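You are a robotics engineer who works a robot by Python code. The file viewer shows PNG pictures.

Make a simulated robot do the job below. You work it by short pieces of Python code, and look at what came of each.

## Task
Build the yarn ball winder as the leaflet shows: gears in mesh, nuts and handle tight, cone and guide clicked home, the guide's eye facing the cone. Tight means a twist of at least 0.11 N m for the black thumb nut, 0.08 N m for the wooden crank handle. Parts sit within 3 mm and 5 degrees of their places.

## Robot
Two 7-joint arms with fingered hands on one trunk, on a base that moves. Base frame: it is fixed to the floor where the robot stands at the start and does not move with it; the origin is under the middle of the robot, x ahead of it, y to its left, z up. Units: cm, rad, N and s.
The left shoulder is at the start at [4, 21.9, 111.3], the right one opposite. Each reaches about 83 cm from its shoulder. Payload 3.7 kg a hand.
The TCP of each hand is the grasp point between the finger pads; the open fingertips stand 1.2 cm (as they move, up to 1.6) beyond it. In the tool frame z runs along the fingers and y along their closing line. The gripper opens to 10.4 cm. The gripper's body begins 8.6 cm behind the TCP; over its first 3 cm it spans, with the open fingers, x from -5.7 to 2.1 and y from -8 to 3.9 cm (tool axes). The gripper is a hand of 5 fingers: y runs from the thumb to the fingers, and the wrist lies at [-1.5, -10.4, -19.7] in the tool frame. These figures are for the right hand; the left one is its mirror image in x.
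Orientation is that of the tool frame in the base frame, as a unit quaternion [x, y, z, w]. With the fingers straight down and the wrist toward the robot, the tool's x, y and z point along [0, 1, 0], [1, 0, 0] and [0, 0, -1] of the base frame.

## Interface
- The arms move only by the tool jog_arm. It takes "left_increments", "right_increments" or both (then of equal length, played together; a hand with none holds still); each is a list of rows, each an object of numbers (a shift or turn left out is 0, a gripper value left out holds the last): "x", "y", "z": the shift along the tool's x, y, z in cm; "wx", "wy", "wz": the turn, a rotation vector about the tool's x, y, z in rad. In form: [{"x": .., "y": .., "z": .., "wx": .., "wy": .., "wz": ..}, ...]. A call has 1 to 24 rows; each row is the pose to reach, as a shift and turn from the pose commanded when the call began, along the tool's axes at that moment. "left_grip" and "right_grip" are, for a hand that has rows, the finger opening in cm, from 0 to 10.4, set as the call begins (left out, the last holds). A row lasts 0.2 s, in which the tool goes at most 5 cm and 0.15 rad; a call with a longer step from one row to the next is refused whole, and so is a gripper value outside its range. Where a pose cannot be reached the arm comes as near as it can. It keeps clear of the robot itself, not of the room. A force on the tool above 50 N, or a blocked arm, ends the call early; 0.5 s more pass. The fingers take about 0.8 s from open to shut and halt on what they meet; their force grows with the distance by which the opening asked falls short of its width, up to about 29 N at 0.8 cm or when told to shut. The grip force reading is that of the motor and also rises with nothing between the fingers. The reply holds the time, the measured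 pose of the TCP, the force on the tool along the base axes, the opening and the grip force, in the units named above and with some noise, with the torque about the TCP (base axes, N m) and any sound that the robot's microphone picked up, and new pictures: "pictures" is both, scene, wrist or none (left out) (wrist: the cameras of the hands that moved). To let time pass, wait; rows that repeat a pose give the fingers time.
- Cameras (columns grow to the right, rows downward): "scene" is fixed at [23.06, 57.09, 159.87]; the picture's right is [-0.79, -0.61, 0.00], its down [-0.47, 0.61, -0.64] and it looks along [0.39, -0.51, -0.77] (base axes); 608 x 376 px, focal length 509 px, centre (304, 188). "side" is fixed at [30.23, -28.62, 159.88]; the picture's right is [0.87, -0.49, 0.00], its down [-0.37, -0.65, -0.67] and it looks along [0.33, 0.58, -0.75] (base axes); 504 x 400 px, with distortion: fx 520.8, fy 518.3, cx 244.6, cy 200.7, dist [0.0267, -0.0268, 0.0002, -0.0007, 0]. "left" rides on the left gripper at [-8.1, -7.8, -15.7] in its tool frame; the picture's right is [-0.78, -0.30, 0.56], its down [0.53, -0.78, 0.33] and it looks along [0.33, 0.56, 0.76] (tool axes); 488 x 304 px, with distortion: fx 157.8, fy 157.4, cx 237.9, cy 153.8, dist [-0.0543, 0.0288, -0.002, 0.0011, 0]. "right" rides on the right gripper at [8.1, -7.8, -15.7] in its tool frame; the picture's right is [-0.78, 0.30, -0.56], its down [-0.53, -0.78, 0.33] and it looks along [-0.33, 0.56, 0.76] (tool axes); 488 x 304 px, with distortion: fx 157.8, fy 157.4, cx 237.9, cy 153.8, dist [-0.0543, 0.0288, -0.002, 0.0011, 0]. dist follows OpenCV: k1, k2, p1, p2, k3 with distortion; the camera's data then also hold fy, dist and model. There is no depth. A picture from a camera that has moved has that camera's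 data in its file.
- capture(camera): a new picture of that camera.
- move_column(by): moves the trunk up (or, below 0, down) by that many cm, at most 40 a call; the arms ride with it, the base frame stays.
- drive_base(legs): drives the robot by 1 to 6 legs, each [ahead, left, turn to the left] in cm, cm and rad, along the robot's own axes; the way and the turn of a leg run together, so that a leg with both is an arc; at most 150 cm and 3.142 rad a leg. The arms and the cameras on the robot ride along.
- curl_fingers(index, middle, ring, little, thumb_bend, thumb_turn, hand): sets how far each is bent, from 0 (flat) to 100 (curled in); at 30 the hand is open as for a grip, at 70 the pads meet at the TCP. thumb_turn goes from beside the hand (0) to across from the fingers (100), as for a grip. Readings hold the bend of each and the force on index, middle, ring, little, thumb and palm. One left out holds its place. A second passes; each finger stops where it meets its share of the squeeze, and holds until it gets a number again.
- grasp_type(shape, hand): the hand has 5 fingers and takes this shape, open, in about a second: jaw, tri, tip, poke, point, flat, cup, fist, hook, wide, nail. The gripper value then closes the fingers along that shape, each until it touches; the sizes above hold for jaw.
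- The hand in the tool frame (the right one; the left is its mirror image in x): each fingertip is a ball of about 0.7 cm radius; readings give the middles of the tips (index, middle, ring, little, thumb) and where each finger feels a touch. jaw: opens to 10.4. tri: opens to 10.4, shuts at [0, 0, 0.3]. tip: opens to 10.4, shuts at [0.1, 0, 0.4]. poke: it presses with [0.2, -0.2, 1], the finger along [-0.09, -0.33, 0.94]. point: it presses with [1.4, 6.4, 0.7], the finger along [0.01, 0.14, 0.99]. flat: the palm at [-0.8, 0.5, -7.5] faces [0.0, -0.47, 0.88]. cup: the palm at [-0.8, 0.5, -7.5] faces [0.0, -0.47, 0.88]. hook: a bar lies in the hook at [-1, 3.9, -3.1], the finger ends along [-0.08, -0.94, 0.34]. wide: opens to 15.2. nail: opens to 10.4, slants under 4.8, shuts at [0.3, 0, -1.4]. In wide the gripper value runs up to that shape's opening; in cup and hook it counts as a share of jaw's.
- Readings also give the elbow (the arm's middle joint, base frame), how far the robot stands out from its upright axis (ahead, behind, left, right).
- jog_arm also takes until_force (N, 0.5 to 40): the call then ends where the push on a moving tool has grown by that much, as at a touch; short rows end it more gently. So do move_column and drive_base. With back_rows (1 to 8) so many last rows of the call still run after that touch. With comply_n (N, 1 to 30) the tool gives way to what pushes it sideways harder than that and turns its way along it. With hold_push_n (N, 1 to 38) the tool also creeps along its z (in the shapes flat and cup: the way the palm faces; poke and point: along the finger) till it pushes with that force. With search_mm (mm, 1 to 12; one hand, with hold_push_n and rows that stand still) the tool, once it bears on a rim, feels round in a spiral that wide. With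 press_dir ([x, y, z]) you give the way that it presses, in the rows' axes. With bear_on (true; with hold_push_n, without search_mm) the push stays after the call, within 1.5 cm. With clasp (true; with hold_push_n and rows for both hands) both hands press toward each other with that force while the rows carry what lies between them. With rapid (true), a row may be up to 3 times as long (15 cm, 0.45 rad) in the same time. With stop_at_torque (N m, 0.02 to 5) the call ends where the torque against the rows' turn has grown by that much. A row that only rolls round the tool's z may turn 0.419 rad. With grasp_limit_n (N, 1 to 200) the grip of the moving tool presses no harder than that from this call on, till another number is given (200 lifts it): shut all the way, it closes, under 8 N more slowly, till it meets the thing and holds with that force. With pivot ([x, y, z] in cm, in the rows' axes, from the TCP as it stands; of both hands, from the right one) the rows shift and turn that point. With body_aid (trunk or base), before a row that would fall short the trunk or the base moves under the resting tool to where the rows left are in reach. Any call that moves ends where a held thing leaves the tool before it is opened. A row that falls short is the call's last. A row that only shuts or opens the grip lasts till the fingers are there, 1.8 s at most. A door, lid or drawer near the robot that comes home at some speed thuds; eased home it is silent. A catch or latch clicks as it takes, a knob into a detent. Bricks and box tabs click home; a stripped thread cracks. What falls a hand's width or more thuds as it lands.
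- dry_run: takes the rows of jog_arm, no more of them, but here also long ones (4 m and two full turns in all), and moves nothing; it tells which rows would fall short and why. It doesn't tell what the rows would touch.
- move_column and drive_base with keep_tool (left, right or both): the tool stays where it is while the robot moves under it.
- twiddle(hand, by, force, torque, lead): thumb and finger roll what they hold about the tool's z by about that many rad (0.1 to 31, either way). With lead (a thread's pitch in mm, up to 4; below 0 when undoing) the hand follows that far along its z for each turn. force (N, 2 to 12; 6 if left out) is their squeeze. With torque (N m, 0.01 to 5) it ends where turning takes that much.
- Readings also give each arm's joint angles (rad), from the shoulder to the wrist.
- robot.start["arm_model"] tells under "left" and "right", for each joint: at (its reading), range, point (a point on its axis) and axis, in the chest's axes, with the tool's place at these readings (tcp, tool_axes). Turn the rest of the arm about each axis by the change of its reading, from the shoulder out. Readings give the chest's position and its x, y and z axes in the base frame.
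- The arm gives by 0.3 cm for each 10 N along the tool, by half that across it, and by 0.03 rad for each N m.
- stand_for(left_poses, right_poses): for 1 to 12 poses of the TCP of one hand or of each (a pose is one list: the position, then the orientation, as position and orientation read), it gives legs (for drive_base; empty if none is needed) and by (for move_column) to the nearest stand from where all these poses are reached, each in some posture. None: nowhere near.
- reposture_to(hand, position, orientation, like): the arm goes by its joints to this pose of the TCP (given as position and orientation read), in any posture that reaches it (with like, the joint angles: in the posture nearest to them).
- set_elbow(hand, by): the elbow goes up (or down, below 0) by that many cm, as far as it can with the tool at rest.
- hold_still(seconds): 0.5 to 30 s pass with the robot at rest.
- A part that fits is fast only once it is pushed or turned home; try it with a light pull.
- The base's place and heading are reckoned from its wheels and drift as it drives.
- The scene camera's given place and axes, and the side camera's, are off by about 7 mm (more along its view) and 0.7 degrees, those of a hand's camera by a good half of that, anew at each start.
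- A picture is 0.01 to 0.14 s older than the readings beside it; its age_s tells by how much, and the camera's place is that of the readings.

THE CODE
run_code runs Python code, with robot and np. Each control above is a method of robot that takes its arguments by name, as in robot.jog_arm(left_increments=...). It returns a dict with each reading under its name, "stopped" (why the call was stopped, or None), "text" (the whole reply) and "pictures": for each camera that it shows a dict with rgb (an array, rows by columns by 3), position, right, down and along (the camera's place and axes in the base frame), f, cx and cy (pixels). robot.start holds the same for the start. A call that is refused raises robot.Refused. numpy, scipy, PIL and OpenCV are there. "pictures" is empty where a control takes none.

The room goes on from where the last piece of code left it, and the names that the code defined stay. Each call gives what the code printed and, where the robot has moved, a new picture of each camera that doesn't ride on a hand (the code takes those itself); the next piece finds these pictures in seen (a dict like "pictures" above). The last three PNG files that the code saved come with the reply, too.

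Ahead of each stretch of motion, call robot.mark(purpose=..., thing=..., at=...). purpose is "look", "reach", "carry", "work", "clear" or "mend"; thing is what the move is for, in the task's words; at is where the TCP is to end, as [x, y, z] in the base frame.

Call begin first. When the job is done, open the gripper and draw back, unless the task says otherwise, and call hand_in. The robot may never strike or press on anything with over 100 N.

Request:
begin()

```text
The code runs in /workdir/runs/start0.
time_s: 0.0
left_position: [32.47, 27.88, 110.58]
left_orientation: [0.707, 0.707, 0.0, 0.0]
left_contact_force: [0.0, 0.0, 0.8]
left_moment: [0.01, 0.0, 0.02]
left_grip_width: 10.36
left_gripper_force: 0.0
left_shape: jaw
left_bend: [30.0, 30.0, 30.0, 30.0, 30.0, 97.0]
left_finger forces: [0.1, 0.1, 0.0, 0.0, 0.1, 0.1]
left_fingertips: [[-0.61, 5.88, 0.27], [1.09, 5.86, 0.44], [2.74, 5.96, 0.03], [4.27, 5.73, -1.88], [-0.07, -5.83, 0.17]]
left_joint angles: [0.211, 1.972, 0.473, 2.353, 1.836, -1.321, 0.929]
left_elbow: [2.88, 50.6, 124.48]
right_position: [42.66, -1.88, 107.17]
right_orientation: [0.707, 0.707, 0.0, 0.0]
right_contact_force: [0.0, -0.7, -0.3]
right_moment: [0.03, 0.01, 0.0]
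right_grip_width: 10.37
right_gripper_force: 0.0
right_shape: jaw
right_bend: [30.0, 30.0, 30.0, 30.0, 30.0, 97.0]
right_finger forces: [0.0, 0.0, 0.0, 0.0, 0.1, 0.1]
right_fingertips: [[0.58, 5.77, 0.28], [-1.15, 5.82, 0.41], [-2.85, 5.92, -0.05], [-4.32, 5.72, -1.91], [0.04, -5.86, 0.21]]
right_joint angles: [1.89, 0.396, -1.365, 1.976, -1.822, 1.754, -1.616]
right_elbow: [32.48, -32.51, 121.1]
trunk travel left (down, up): [-35.0, 12.1]
robot x, y, heading: [-0.14, -0.27, -0.001]
stands out: [50.2, 37.4, 58.6, 38.5]
chest position: [0.11, 0.09, 111.22]
chest axes: [[1.0, 0.0, -0.0009], [0.0, 1.0, -0.0013], [0.0009, 0.0013, 1.0]]
at 0 s; pictures: scene, side
```

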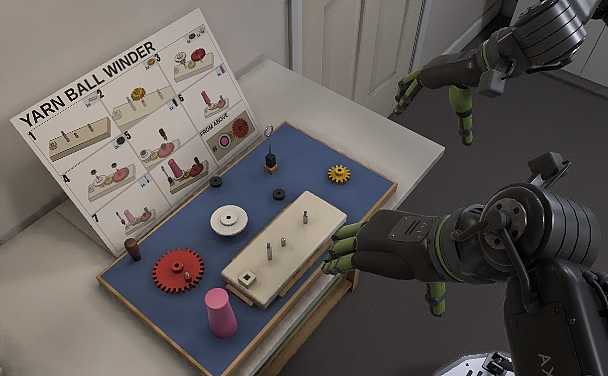

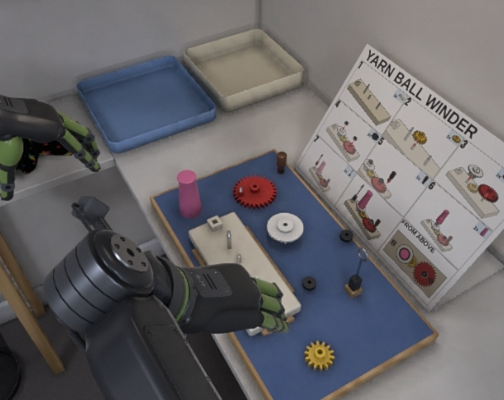

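```python
import numpy as np, cv2, json
from PIL import Image
print(robot.start.keys())
P=robot.start['pictures']
for k,v in P.items():
    print(k,{a:(b if a!='rgb' else b.shape) for a,b in v.items()})
def save(rgb,name,box=None,s=3):
    im=Image.fromarray(rgb)
    if box: im=im.crop(box)
    im=im.resize((int(im.width*s),int(im.height*s)),Image.LANCZOS)
    im.save(name)
save(P['scene']['rgb'],'a.png',(0,0,280,270),5)
save(P['side']['rgb'],'b.png',(285,35,504,320),5)
save(P['scene']['rgb'],'c.png',(90,110,410,376),4.5)
print(robot.start['arm_model'])
```

```text
dict_keys(['stopped', 'text', 'time_s', 'left_position', 'left_orientation', 'left_contact_force', 'left_moment', 'left_grip_width', 'left_gripper_force', 'left_shape', 'left_bend', 'left_finger forces', 'left_fingertips', 'left_joint angles', 'left_elbow', 'right_position', 'right_orientation', 'right_contact_force', 'right_moment', 'right_grip_width', 'right_gripper_force', 'right_shape', 'right_bend', 'right_finger forces', 'right_fingertips', 'right_joint angles', 'right_elbow', 'trunk travel left (down, up)', 'robot x, y, heading', 'stands out', 'chest position', 'chest axes', 'pictures', 'arm_model'])
scene {'position': array([ 23.06,  57.09, 159.87]), 'right': array([-0.7925, -0.6099,  0.    ]), 'down': array([-0.4673,  0.6072, -0.6426]), 'along': array([ 0.3919, -0.5093, -0.7662]), 'f': 509.0, 'cx': 304.0, 'cy': 188.0, 'age_s': 0.114, 'rgb': (376, 608, 3)}
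right {'position': array([ 34.86,   6.19, 122.82]), 'right': array([ 0.2952, -0.7761,  0.5573]), 'down': array([-0.7775, -0.5342, -0.332 ]), 'along': array([ 0.5554, -0.3353, -0.761 ]), 'f': 157.8, 'cx': 237.9, 'cy': 153.8, 'fy': 157.4, 'dist': array([-0.0543,  0.0288, -0.002 ,  0.0011,  0.    ]), 'model': 'radial', 'age_s': 0.119, 'rgb': (304, 488, 3)}
left {'position': array([ 24.72,  19.45, 126.25]), 'right': array([-0.2949, -0.7782, -0.5544]), 'down': array([-0.7786,  0.5321, -0.3325]), 'along': array([ 0.5538,  0.3336, -0.7629]), 'f': 157.8, 'cx': 237.9, 'cy': 153.8, 'fy': 157.4, 'dist': array([-0.0543,  0.0288, -0.002 ,  0.0011,  0.    ]), 'model': 'radial', 'age_s': 0.114, 'rgb': (304, 488, 3)}
side {'position': array([ 30.23, -28.62, 159.88]), 'right': array([ 0.8713, -0.4908,  0.    ]), 'down': array([-0.3662, -0.6501, -0.6657]), 'along': array([ 0.3267,  0.5801, -0.7462]), 'f': 520.8, 'cx': 244.6, 'cy': 200.7, 'fy': 518.3, 'dist': array([ 0.0267, -0.0268,  0.0002, -0.0007,  0.    ]), 'model': 'radial', 'age_s': 0.111, 'rgb': (400, 504, 3)}
{'left': {'at': [0.21101, 1.97222, 0.47264, 2.3534, 1.83609, -1.32191, 0.92886], 'range': [[-1.15192, 2.96706], [-0.40143, 2.56563], [-2.56563, 2.56563], [0.03491, 2.51327], [-2.86234, 2.86234], [-2.00713, 2.00713], [-3.00197, 3.00197]], 'point': [[3.91, 14.92, 0.08], [3.91, 21.77, 0.09], [3.12, 30.53, 3.74], [2.87, 50.6, 13.44], [9.59, 44.38, 16.26], [21.79, 28.94, 19.3], [25.11, 28.95, 14.91]], 'axis': [[0.0, -1.0, -0.0013], [0.9777, -0.0003, 0.2102], [0.0822, -0.92, -0.3832], [0.6174, 0.3488, -0.7051], [-0.6127, 0.7754, -0.1528], [-0.6381, -0.5994, -0.4833], [-0.6029, -0.0014, 0.7978]], 'slides': [False, False, False, False, False, False, False], 'tcp': [32.27, 27.47, -0.41], 'tool_axes': [[-0.0015, 1.0, 0.0007], [1.0, 0.0015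, 0.0014], [0.0014, 0.0007, -1.0]]}, 'right': {'at': [1.88949, 0.39636, -1.36485, 1.97624, -1.82247, 1.75406, -1.61565], 'range': [[-1.15192, 2.96706], [-0.40143, 2.56563], [-2.56563, 2.56563], [0.03491, 2.51327], [-2.86234, 2.86234], [-2.00713, 2.00713], [-3.00197, 3.00197]], 'point': [[3.91, -15.2, 0.04], [3.91, -22.06, 0.03], [12.24, -25.73, 2.79], [32.28, -32.51, 9.84], [33.42, -23.31, 12.25], [31.93, -3.76, 15.72], [35.25, -3.75, 11.34]], 'axis': [[0.0, -1.0, -0.0013], [0.3141, 0.0012, -0.9494], [0.8758, -0.3864, 0.2893], [-0.3824, -0.1897, 0.9043], [-0.0748, 0.9818, 0.1744], [-0.7967, 0.0463, -0.6026], [0.6033, 0.002, -0.7975]], 'slides': [False, False, False, False, False, False, False], 'tcp': [42.41, -2.21, -3.98], 'tool_axes': [[0.0, 1.0, 0.0025], [1.0, 0.0, 0.0019], [0.0019, 0.0025, -1.0]]}}
at 0 s; pictures: a.png, b.png, c.png
```

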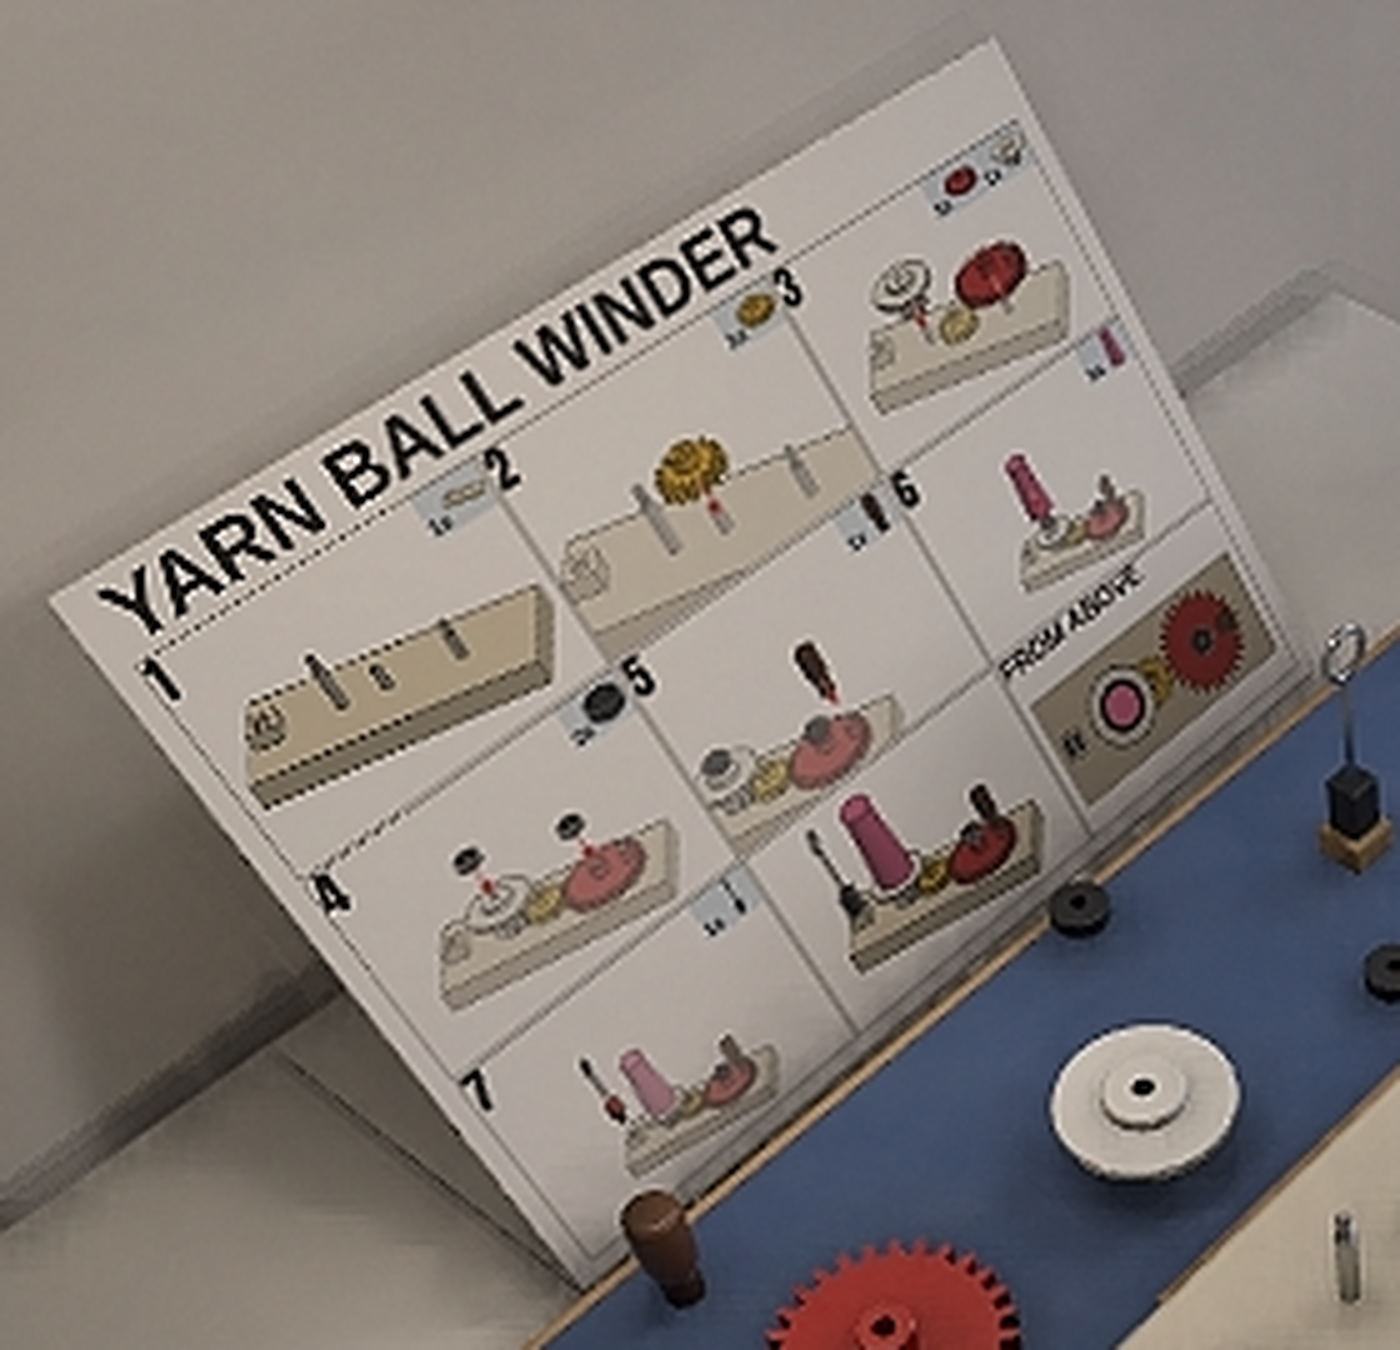

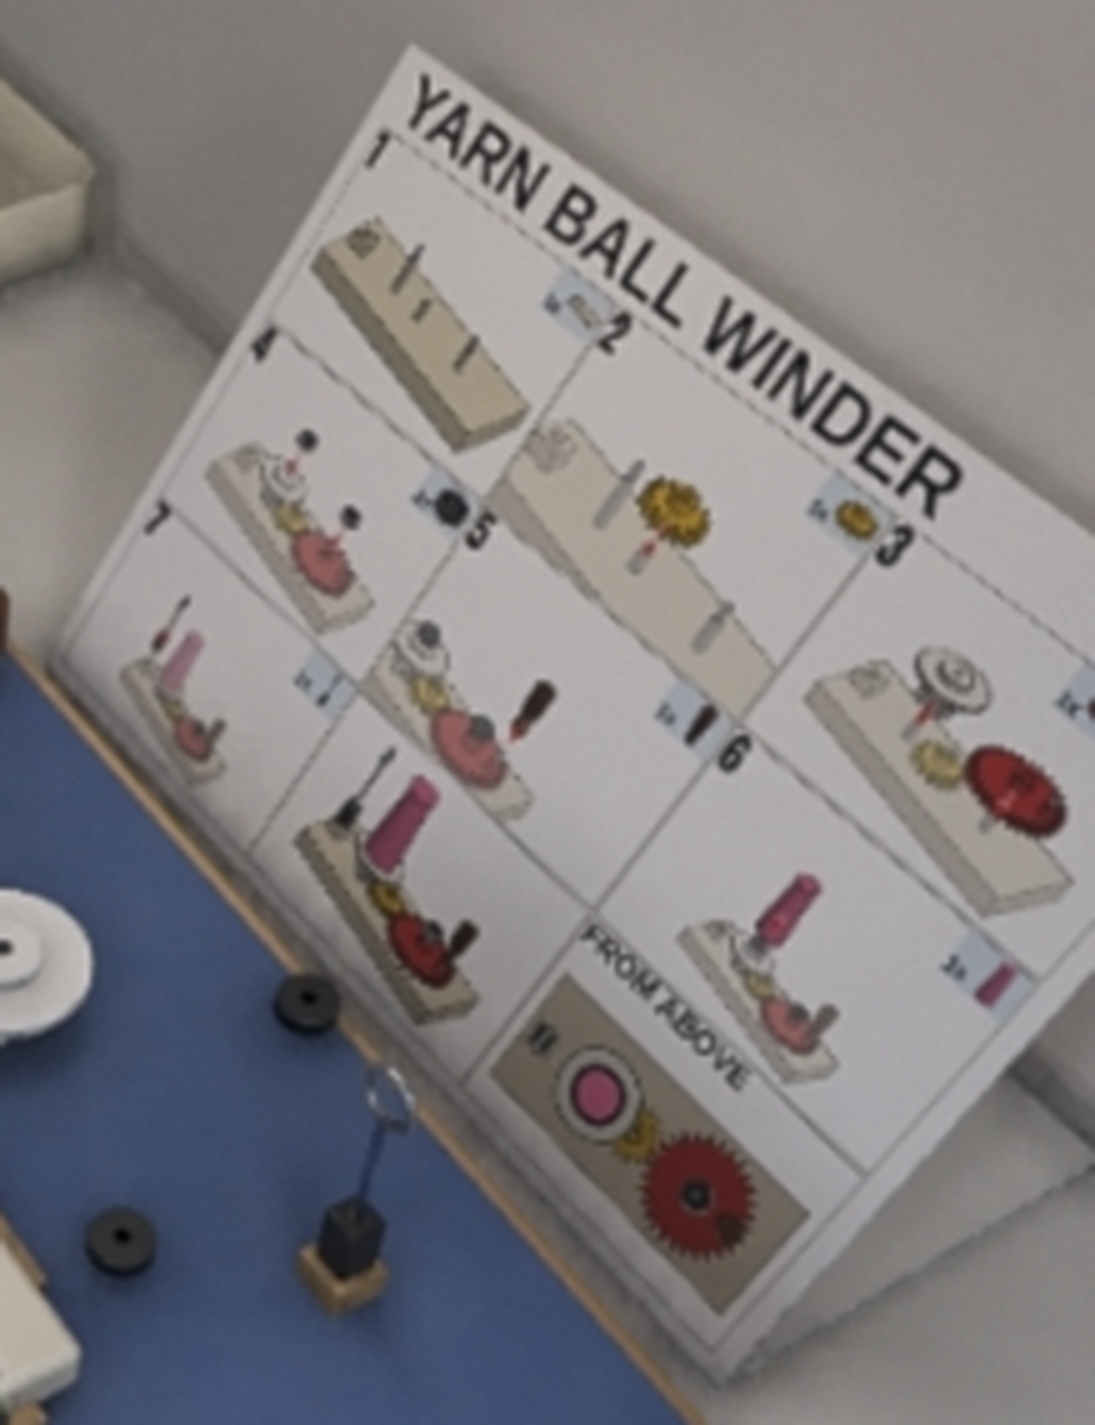

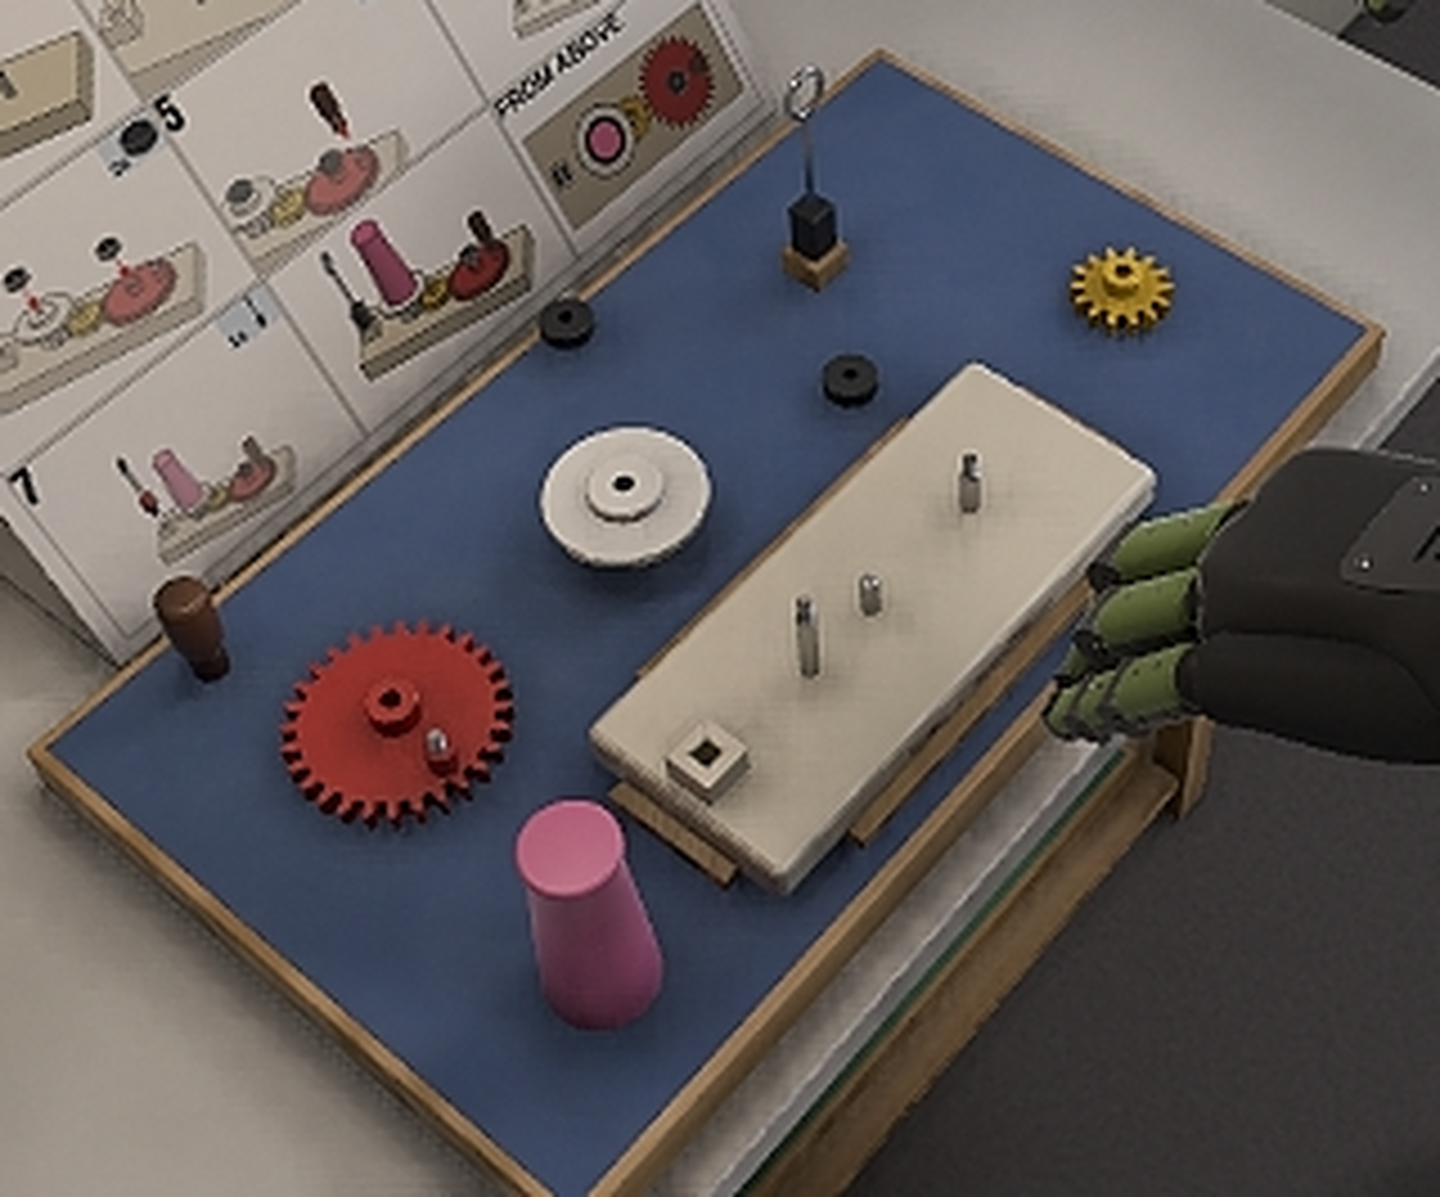

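```python
import time
def cap(cam,n=6):
    ims=[];p=None
    for i in range(n):
        r=robot.capture(camera=cam)
        p=r['pictures'][cam]; ims.append(p['rgb'].astype(np.float32))
    q=dict(p); q['f32']=np.mean(ims,0); q['rgb']=np.clip(q['f32']+0.5,0,255).astype(np.uint8)
    return q
t=time.time()
C0={c:cap(c,10) for c in ['scene','side','left','right']}
print(time.time()-t)
r=robot.capture(camera='scene'); print(r.keys()); print(r['text'])
save(C0['side']['rgb'],'a.png',(140,135,450,400),4.5)
save(C0['left']['rgb'],'b.png',None,3)
save(C0['right']['rgb'],'c.png',None,3)
```

```text
19.771004676818848
dict_keys(['stopped', 'text', 'taken', 'pictures'])
taken
at 0 s; pictures: a.png, b.png, c.png
```

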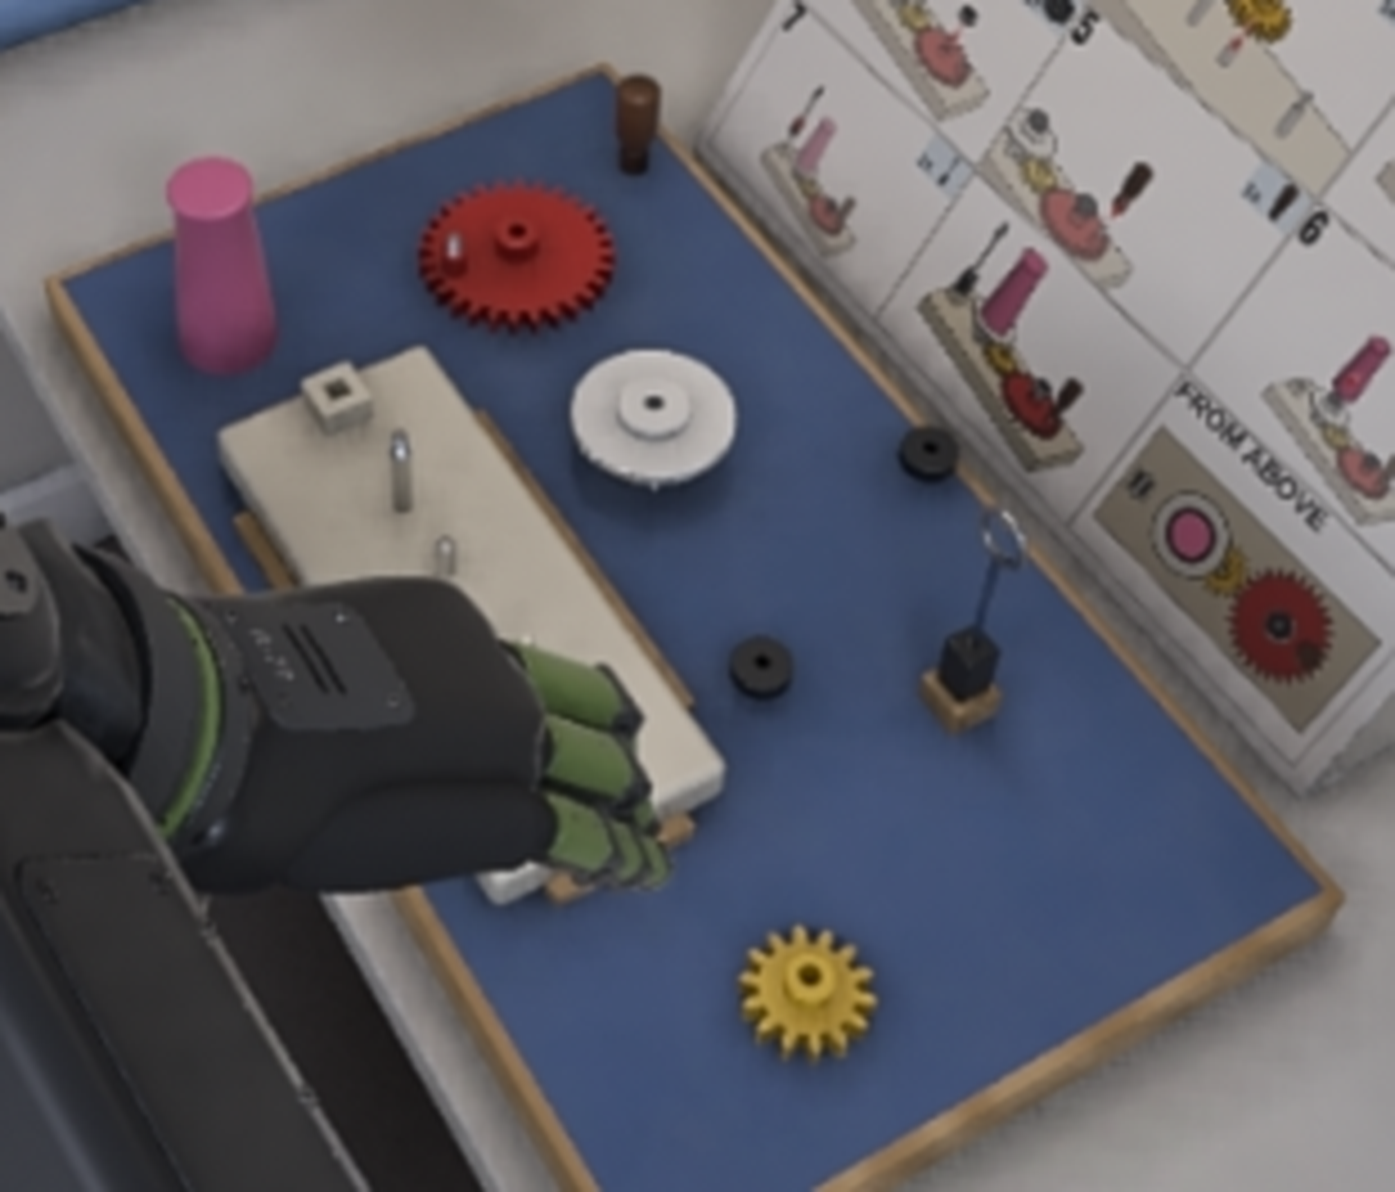

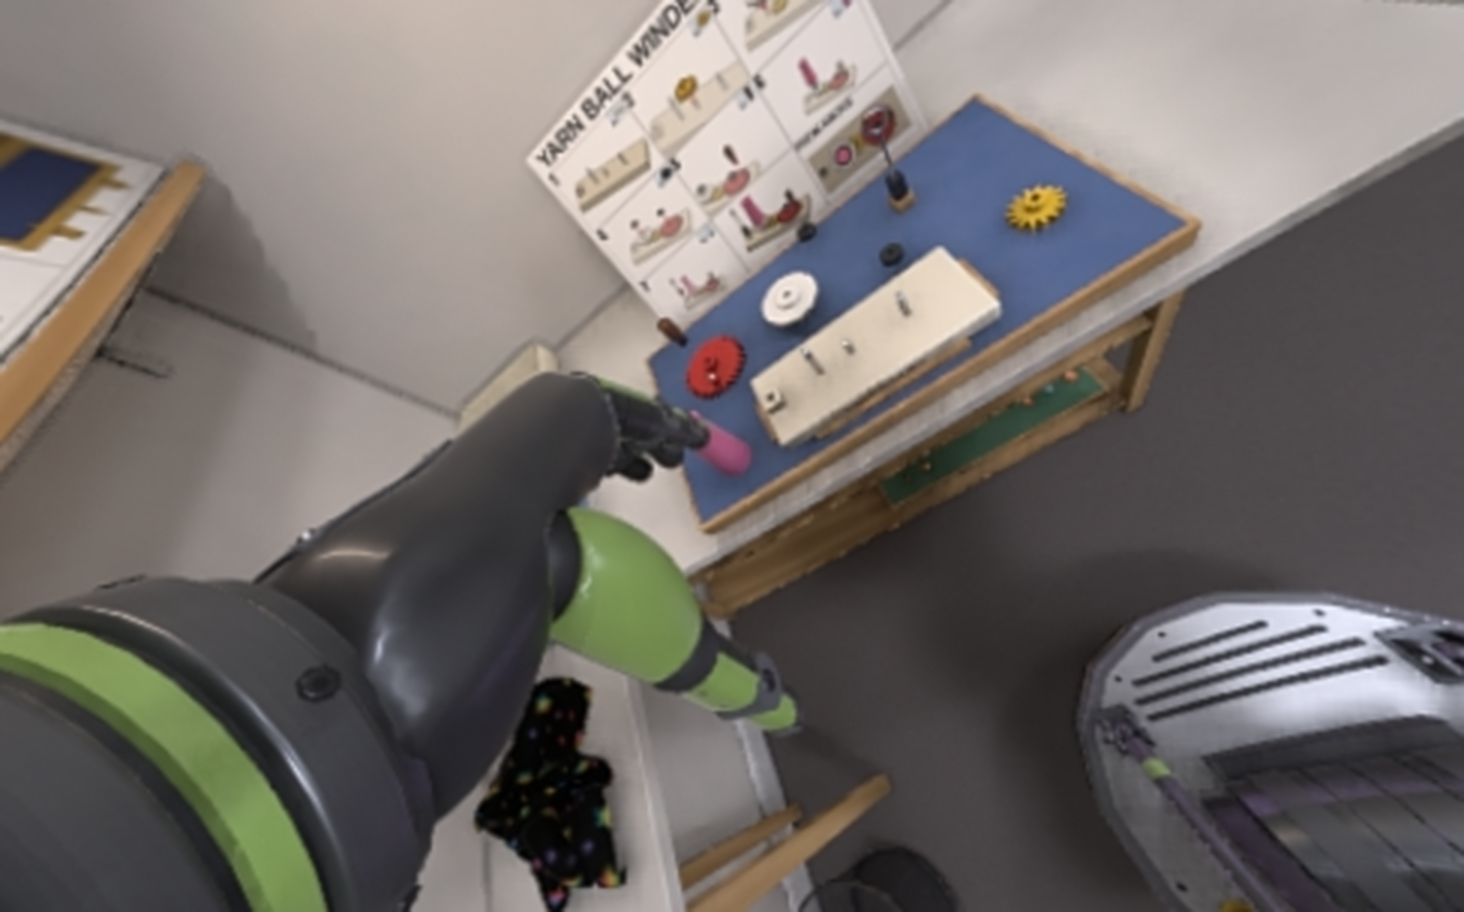

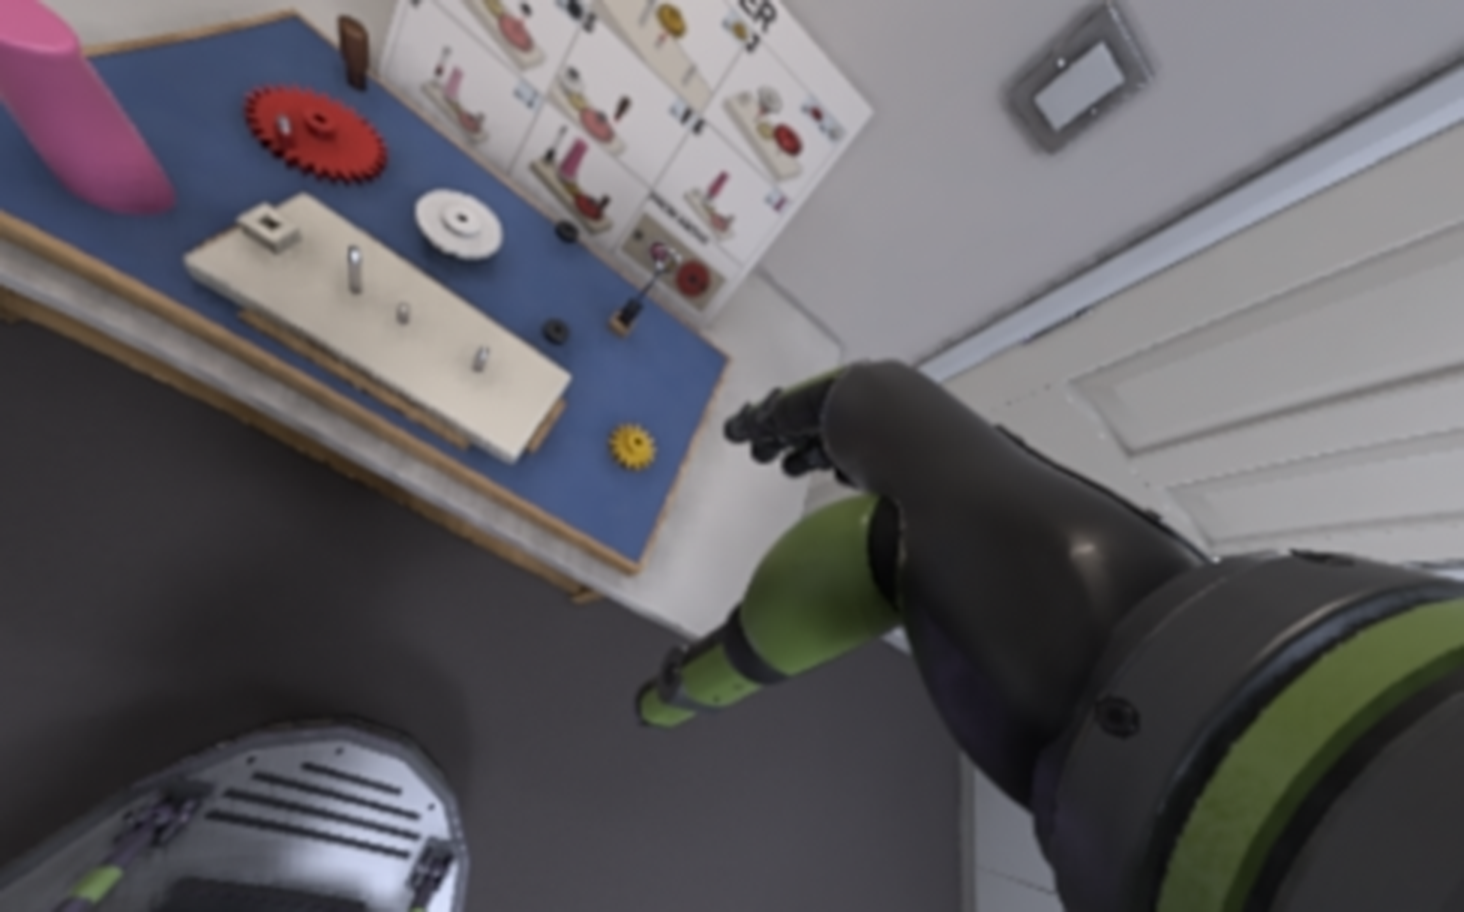

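```python
from PIL import ImageDraw
from scipy.spatial.transform import Rotation as Rot
from scipy.optimize import least_squares
def zoom(p,cx,cy,h=20,s=10,gamma=1.0,marks=(),tick=5):
    rgb=p['f32'] if 'f32' in p else p['rgb'].astype(np.float32)
    x0=int(round(cx))-h;y0=int(round(cy))-h
    n=(2*h)*s
    # output pixel u -> source x = x0 + (u+0.5)/s -0.5 (pixel centres at integers)
    M=np.array([[1/s,0,x0+0.5/s-0.5],[0,1/s,y0+0.5/s-0.5]])
    o=cv2.warpAffine(rgb,M,(n,n),flags=cv2.INTER_CUBIC|cv2.WARP_INVERSE_MAP)
    o=(np.clip(o/255,0,1)**gamma*255).astype(np.uint8)
    im=Image.fromarray(o);d=ImageDraw.Draw(im)
    for x in range(x0,x0+2*h):
        if x%tick==0:
            u=(x-x0+0.5)*s; d.line([(u,0),(u,8)],fill=(255,255,0)); d.text((u-8,9),str(x),fill=(255,255,0))
            for y in range(y0,y0+2*h):
                if y%tick==0:
                    v=(y-y0+0.5)*s; d.point([(u,v),(u-1,v),(u,v-1),(u-1,v-1)],fill=(0,255,255))
    for y in range(y0,y0+2*h):
        if y%tick==0:
            v=(y-y0+0.5)*s; d.line([(0,v),(8,v)],fill=(255,255,0)); d.text((10,v-5),str(y),fill=(255,255,0))
    for m in marks:
        m=np.array(m,float)
        if m.ndim==1:
            u=(m[0]-x0+0.5)*s;v=(m[1]-y0+0.5)*s
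            d.line([(u-4,v),(u+4,v)],fill=(0,255,0));d.line([(u,v-4),(u,v+4)],fill=(0,255,0))
        else:
            d.line([((a-x0+0.5)*s,(b-y0+0.5)*s) for a,b in m],fill=(0,255,0))
    return im
def sheet(ims,name,cols=4):
    w=max(i.width for i in ims);h=max(i.height for i in ims)
    rows=(len(ims)+cols-1)//cols
    S=Image.new('RGB',(cols*(w+4),rows*(h+4)))
    for k,i in enumerate(ims): S.paste(i,((k%cols)*(w+4),(k//cols)*(h+4)))
    S.save(name)
sc=C0['scene'];sd=C0['side']
sheet([zoom(sc,*c,h=18,s=11,gamma=g) for c,g in [((339,174),.8),((279,194),.5),((216,182),.5),((228,218),1),((180,268),.7),((247,278),1),((276,247),1),((305,217),1),((271,162),.6),((269,134),1),((132,249),.6),((217,299),1)]],'a.png')
sheet([zoom(sd,*c,h=18,s=11,gamma=g) for c,g in [((319,355),.8),((309,283),.5),((346,235),.5),((285,226),1),((249,188),.7),((215,222),1),((233,246),1),((256,280),1),((353,285),.6),((362,256),1),((281,162),.6),((187,177),1)]],'b.png')
```

```text
at 0 s; pictures: a.png, b.png
```

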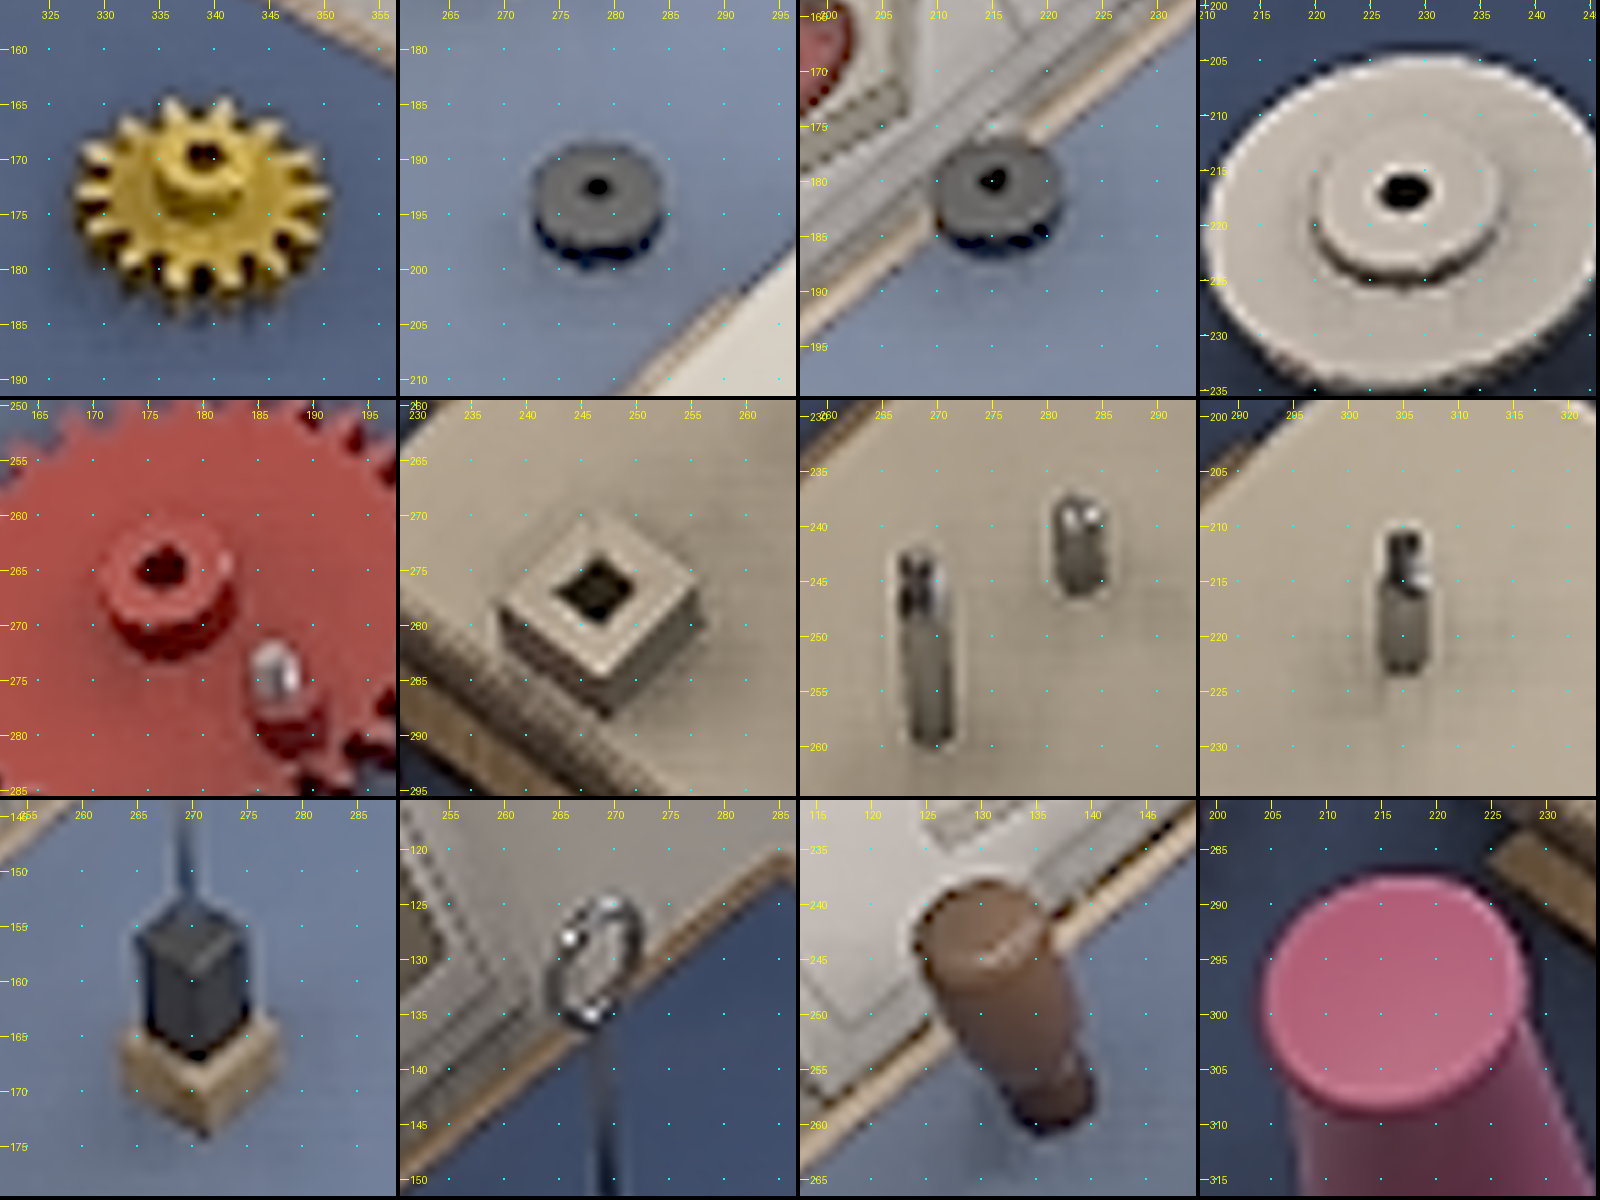

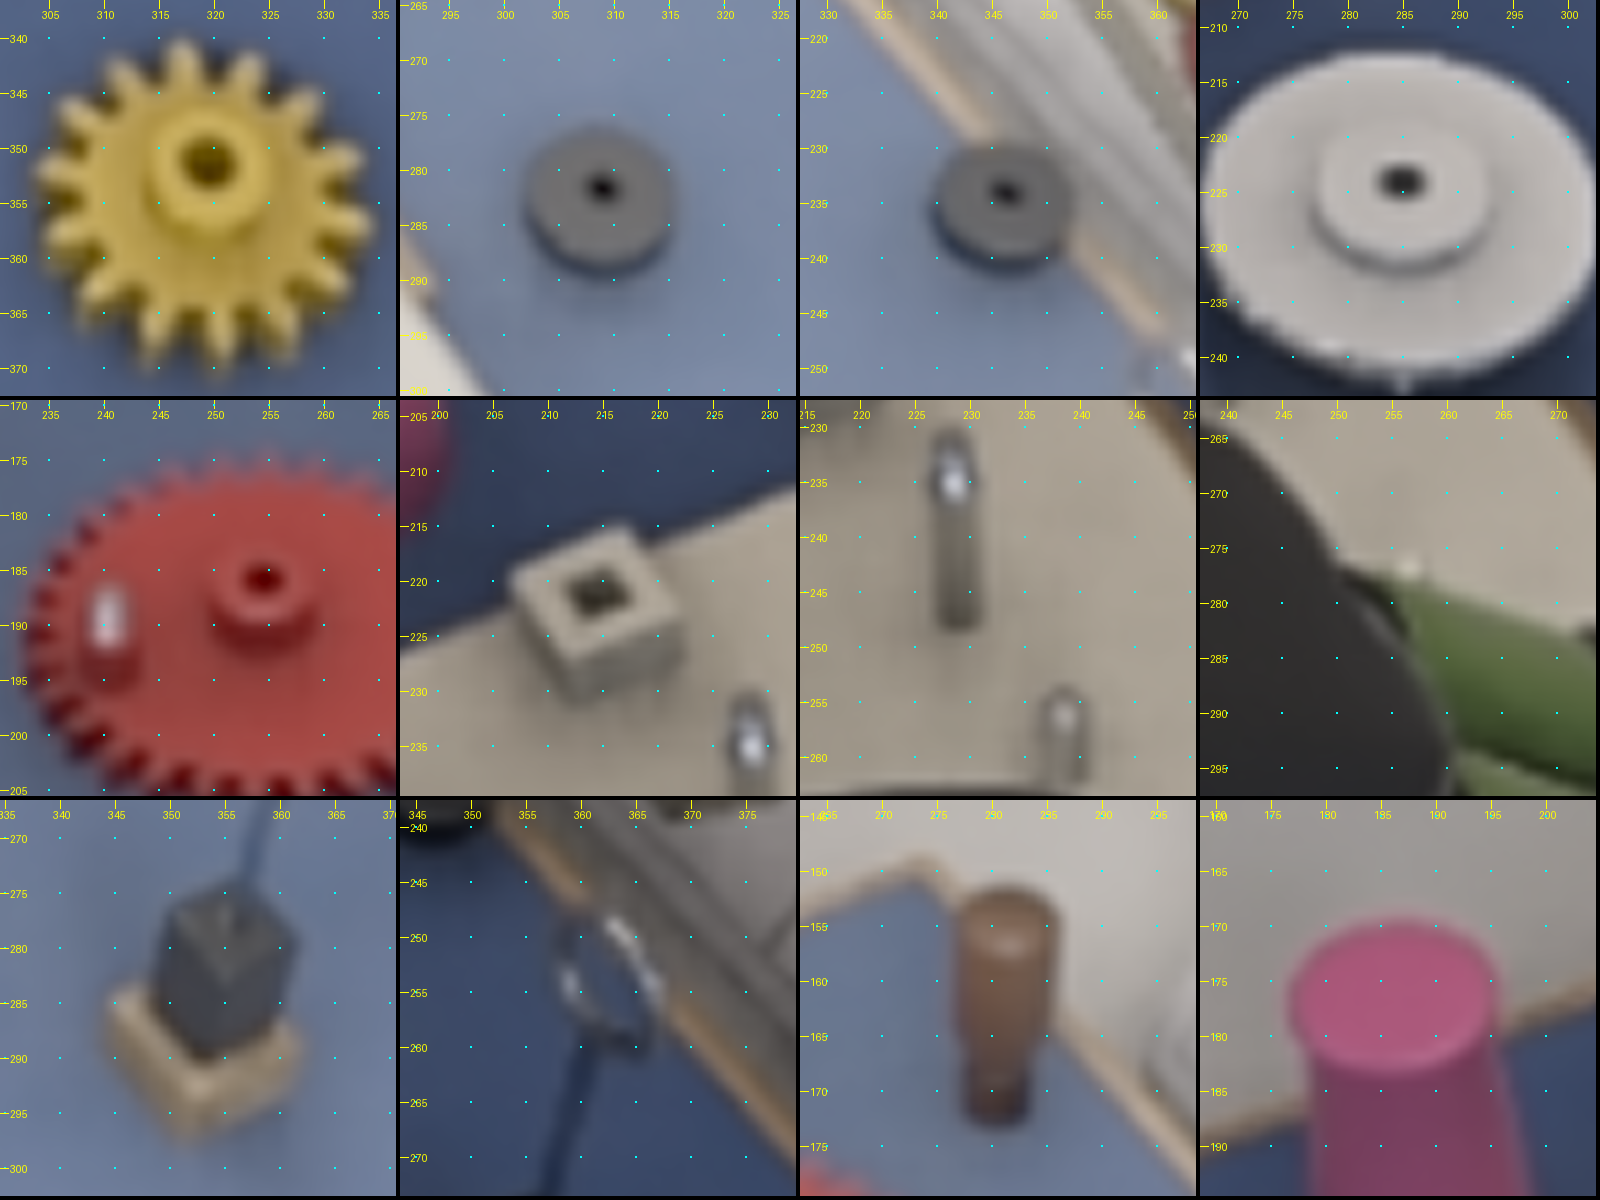

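```python
L=C0['left'];R=C0['right']
sheet([zoom(R,*c,h=14,s=14,gamma=g) for c,g in [((211,148),.8),((185,110),.5),((189,77),.5),((153,73),1),((101,41),.7),((89,75),1),((125,95),1),((160,119),1),((208,104),.6),((220,88),1),((118,16),.6),((236,125),1)]],'a.png')
sheet([zoom(L,*c,h=14,s=14,gamma=g) for c,g in [((345,68),.8),((297,84),.5),((269,77),.5),((263,99),1),((238,122),.7),((257,133),1),((276,118),1),((301,101),1),((300,63),.6),((293,43),1),((224,110),.6),((325,38),1)]],'b.png')
sheet([zoom(sc,*c,h=14,s=14,gamma=g) for c,g in [((285,123),1),((395,184),1),((99,277),1),((306,193),1),((345,216),1),((264,305),1),((222,274),1),((10,122),1)]]+[zoom(sd,*c,h=14,s=14,gamma=g) for c,g in [((435,334),1),((274,151),1),((152,198),1),((299,305),1),((250,331),1),((189,232),1),((234,213),1),((367,45),1)]],'c.png')
```

```text
at 0 s; pictures: a.png, b.png, c.png
```

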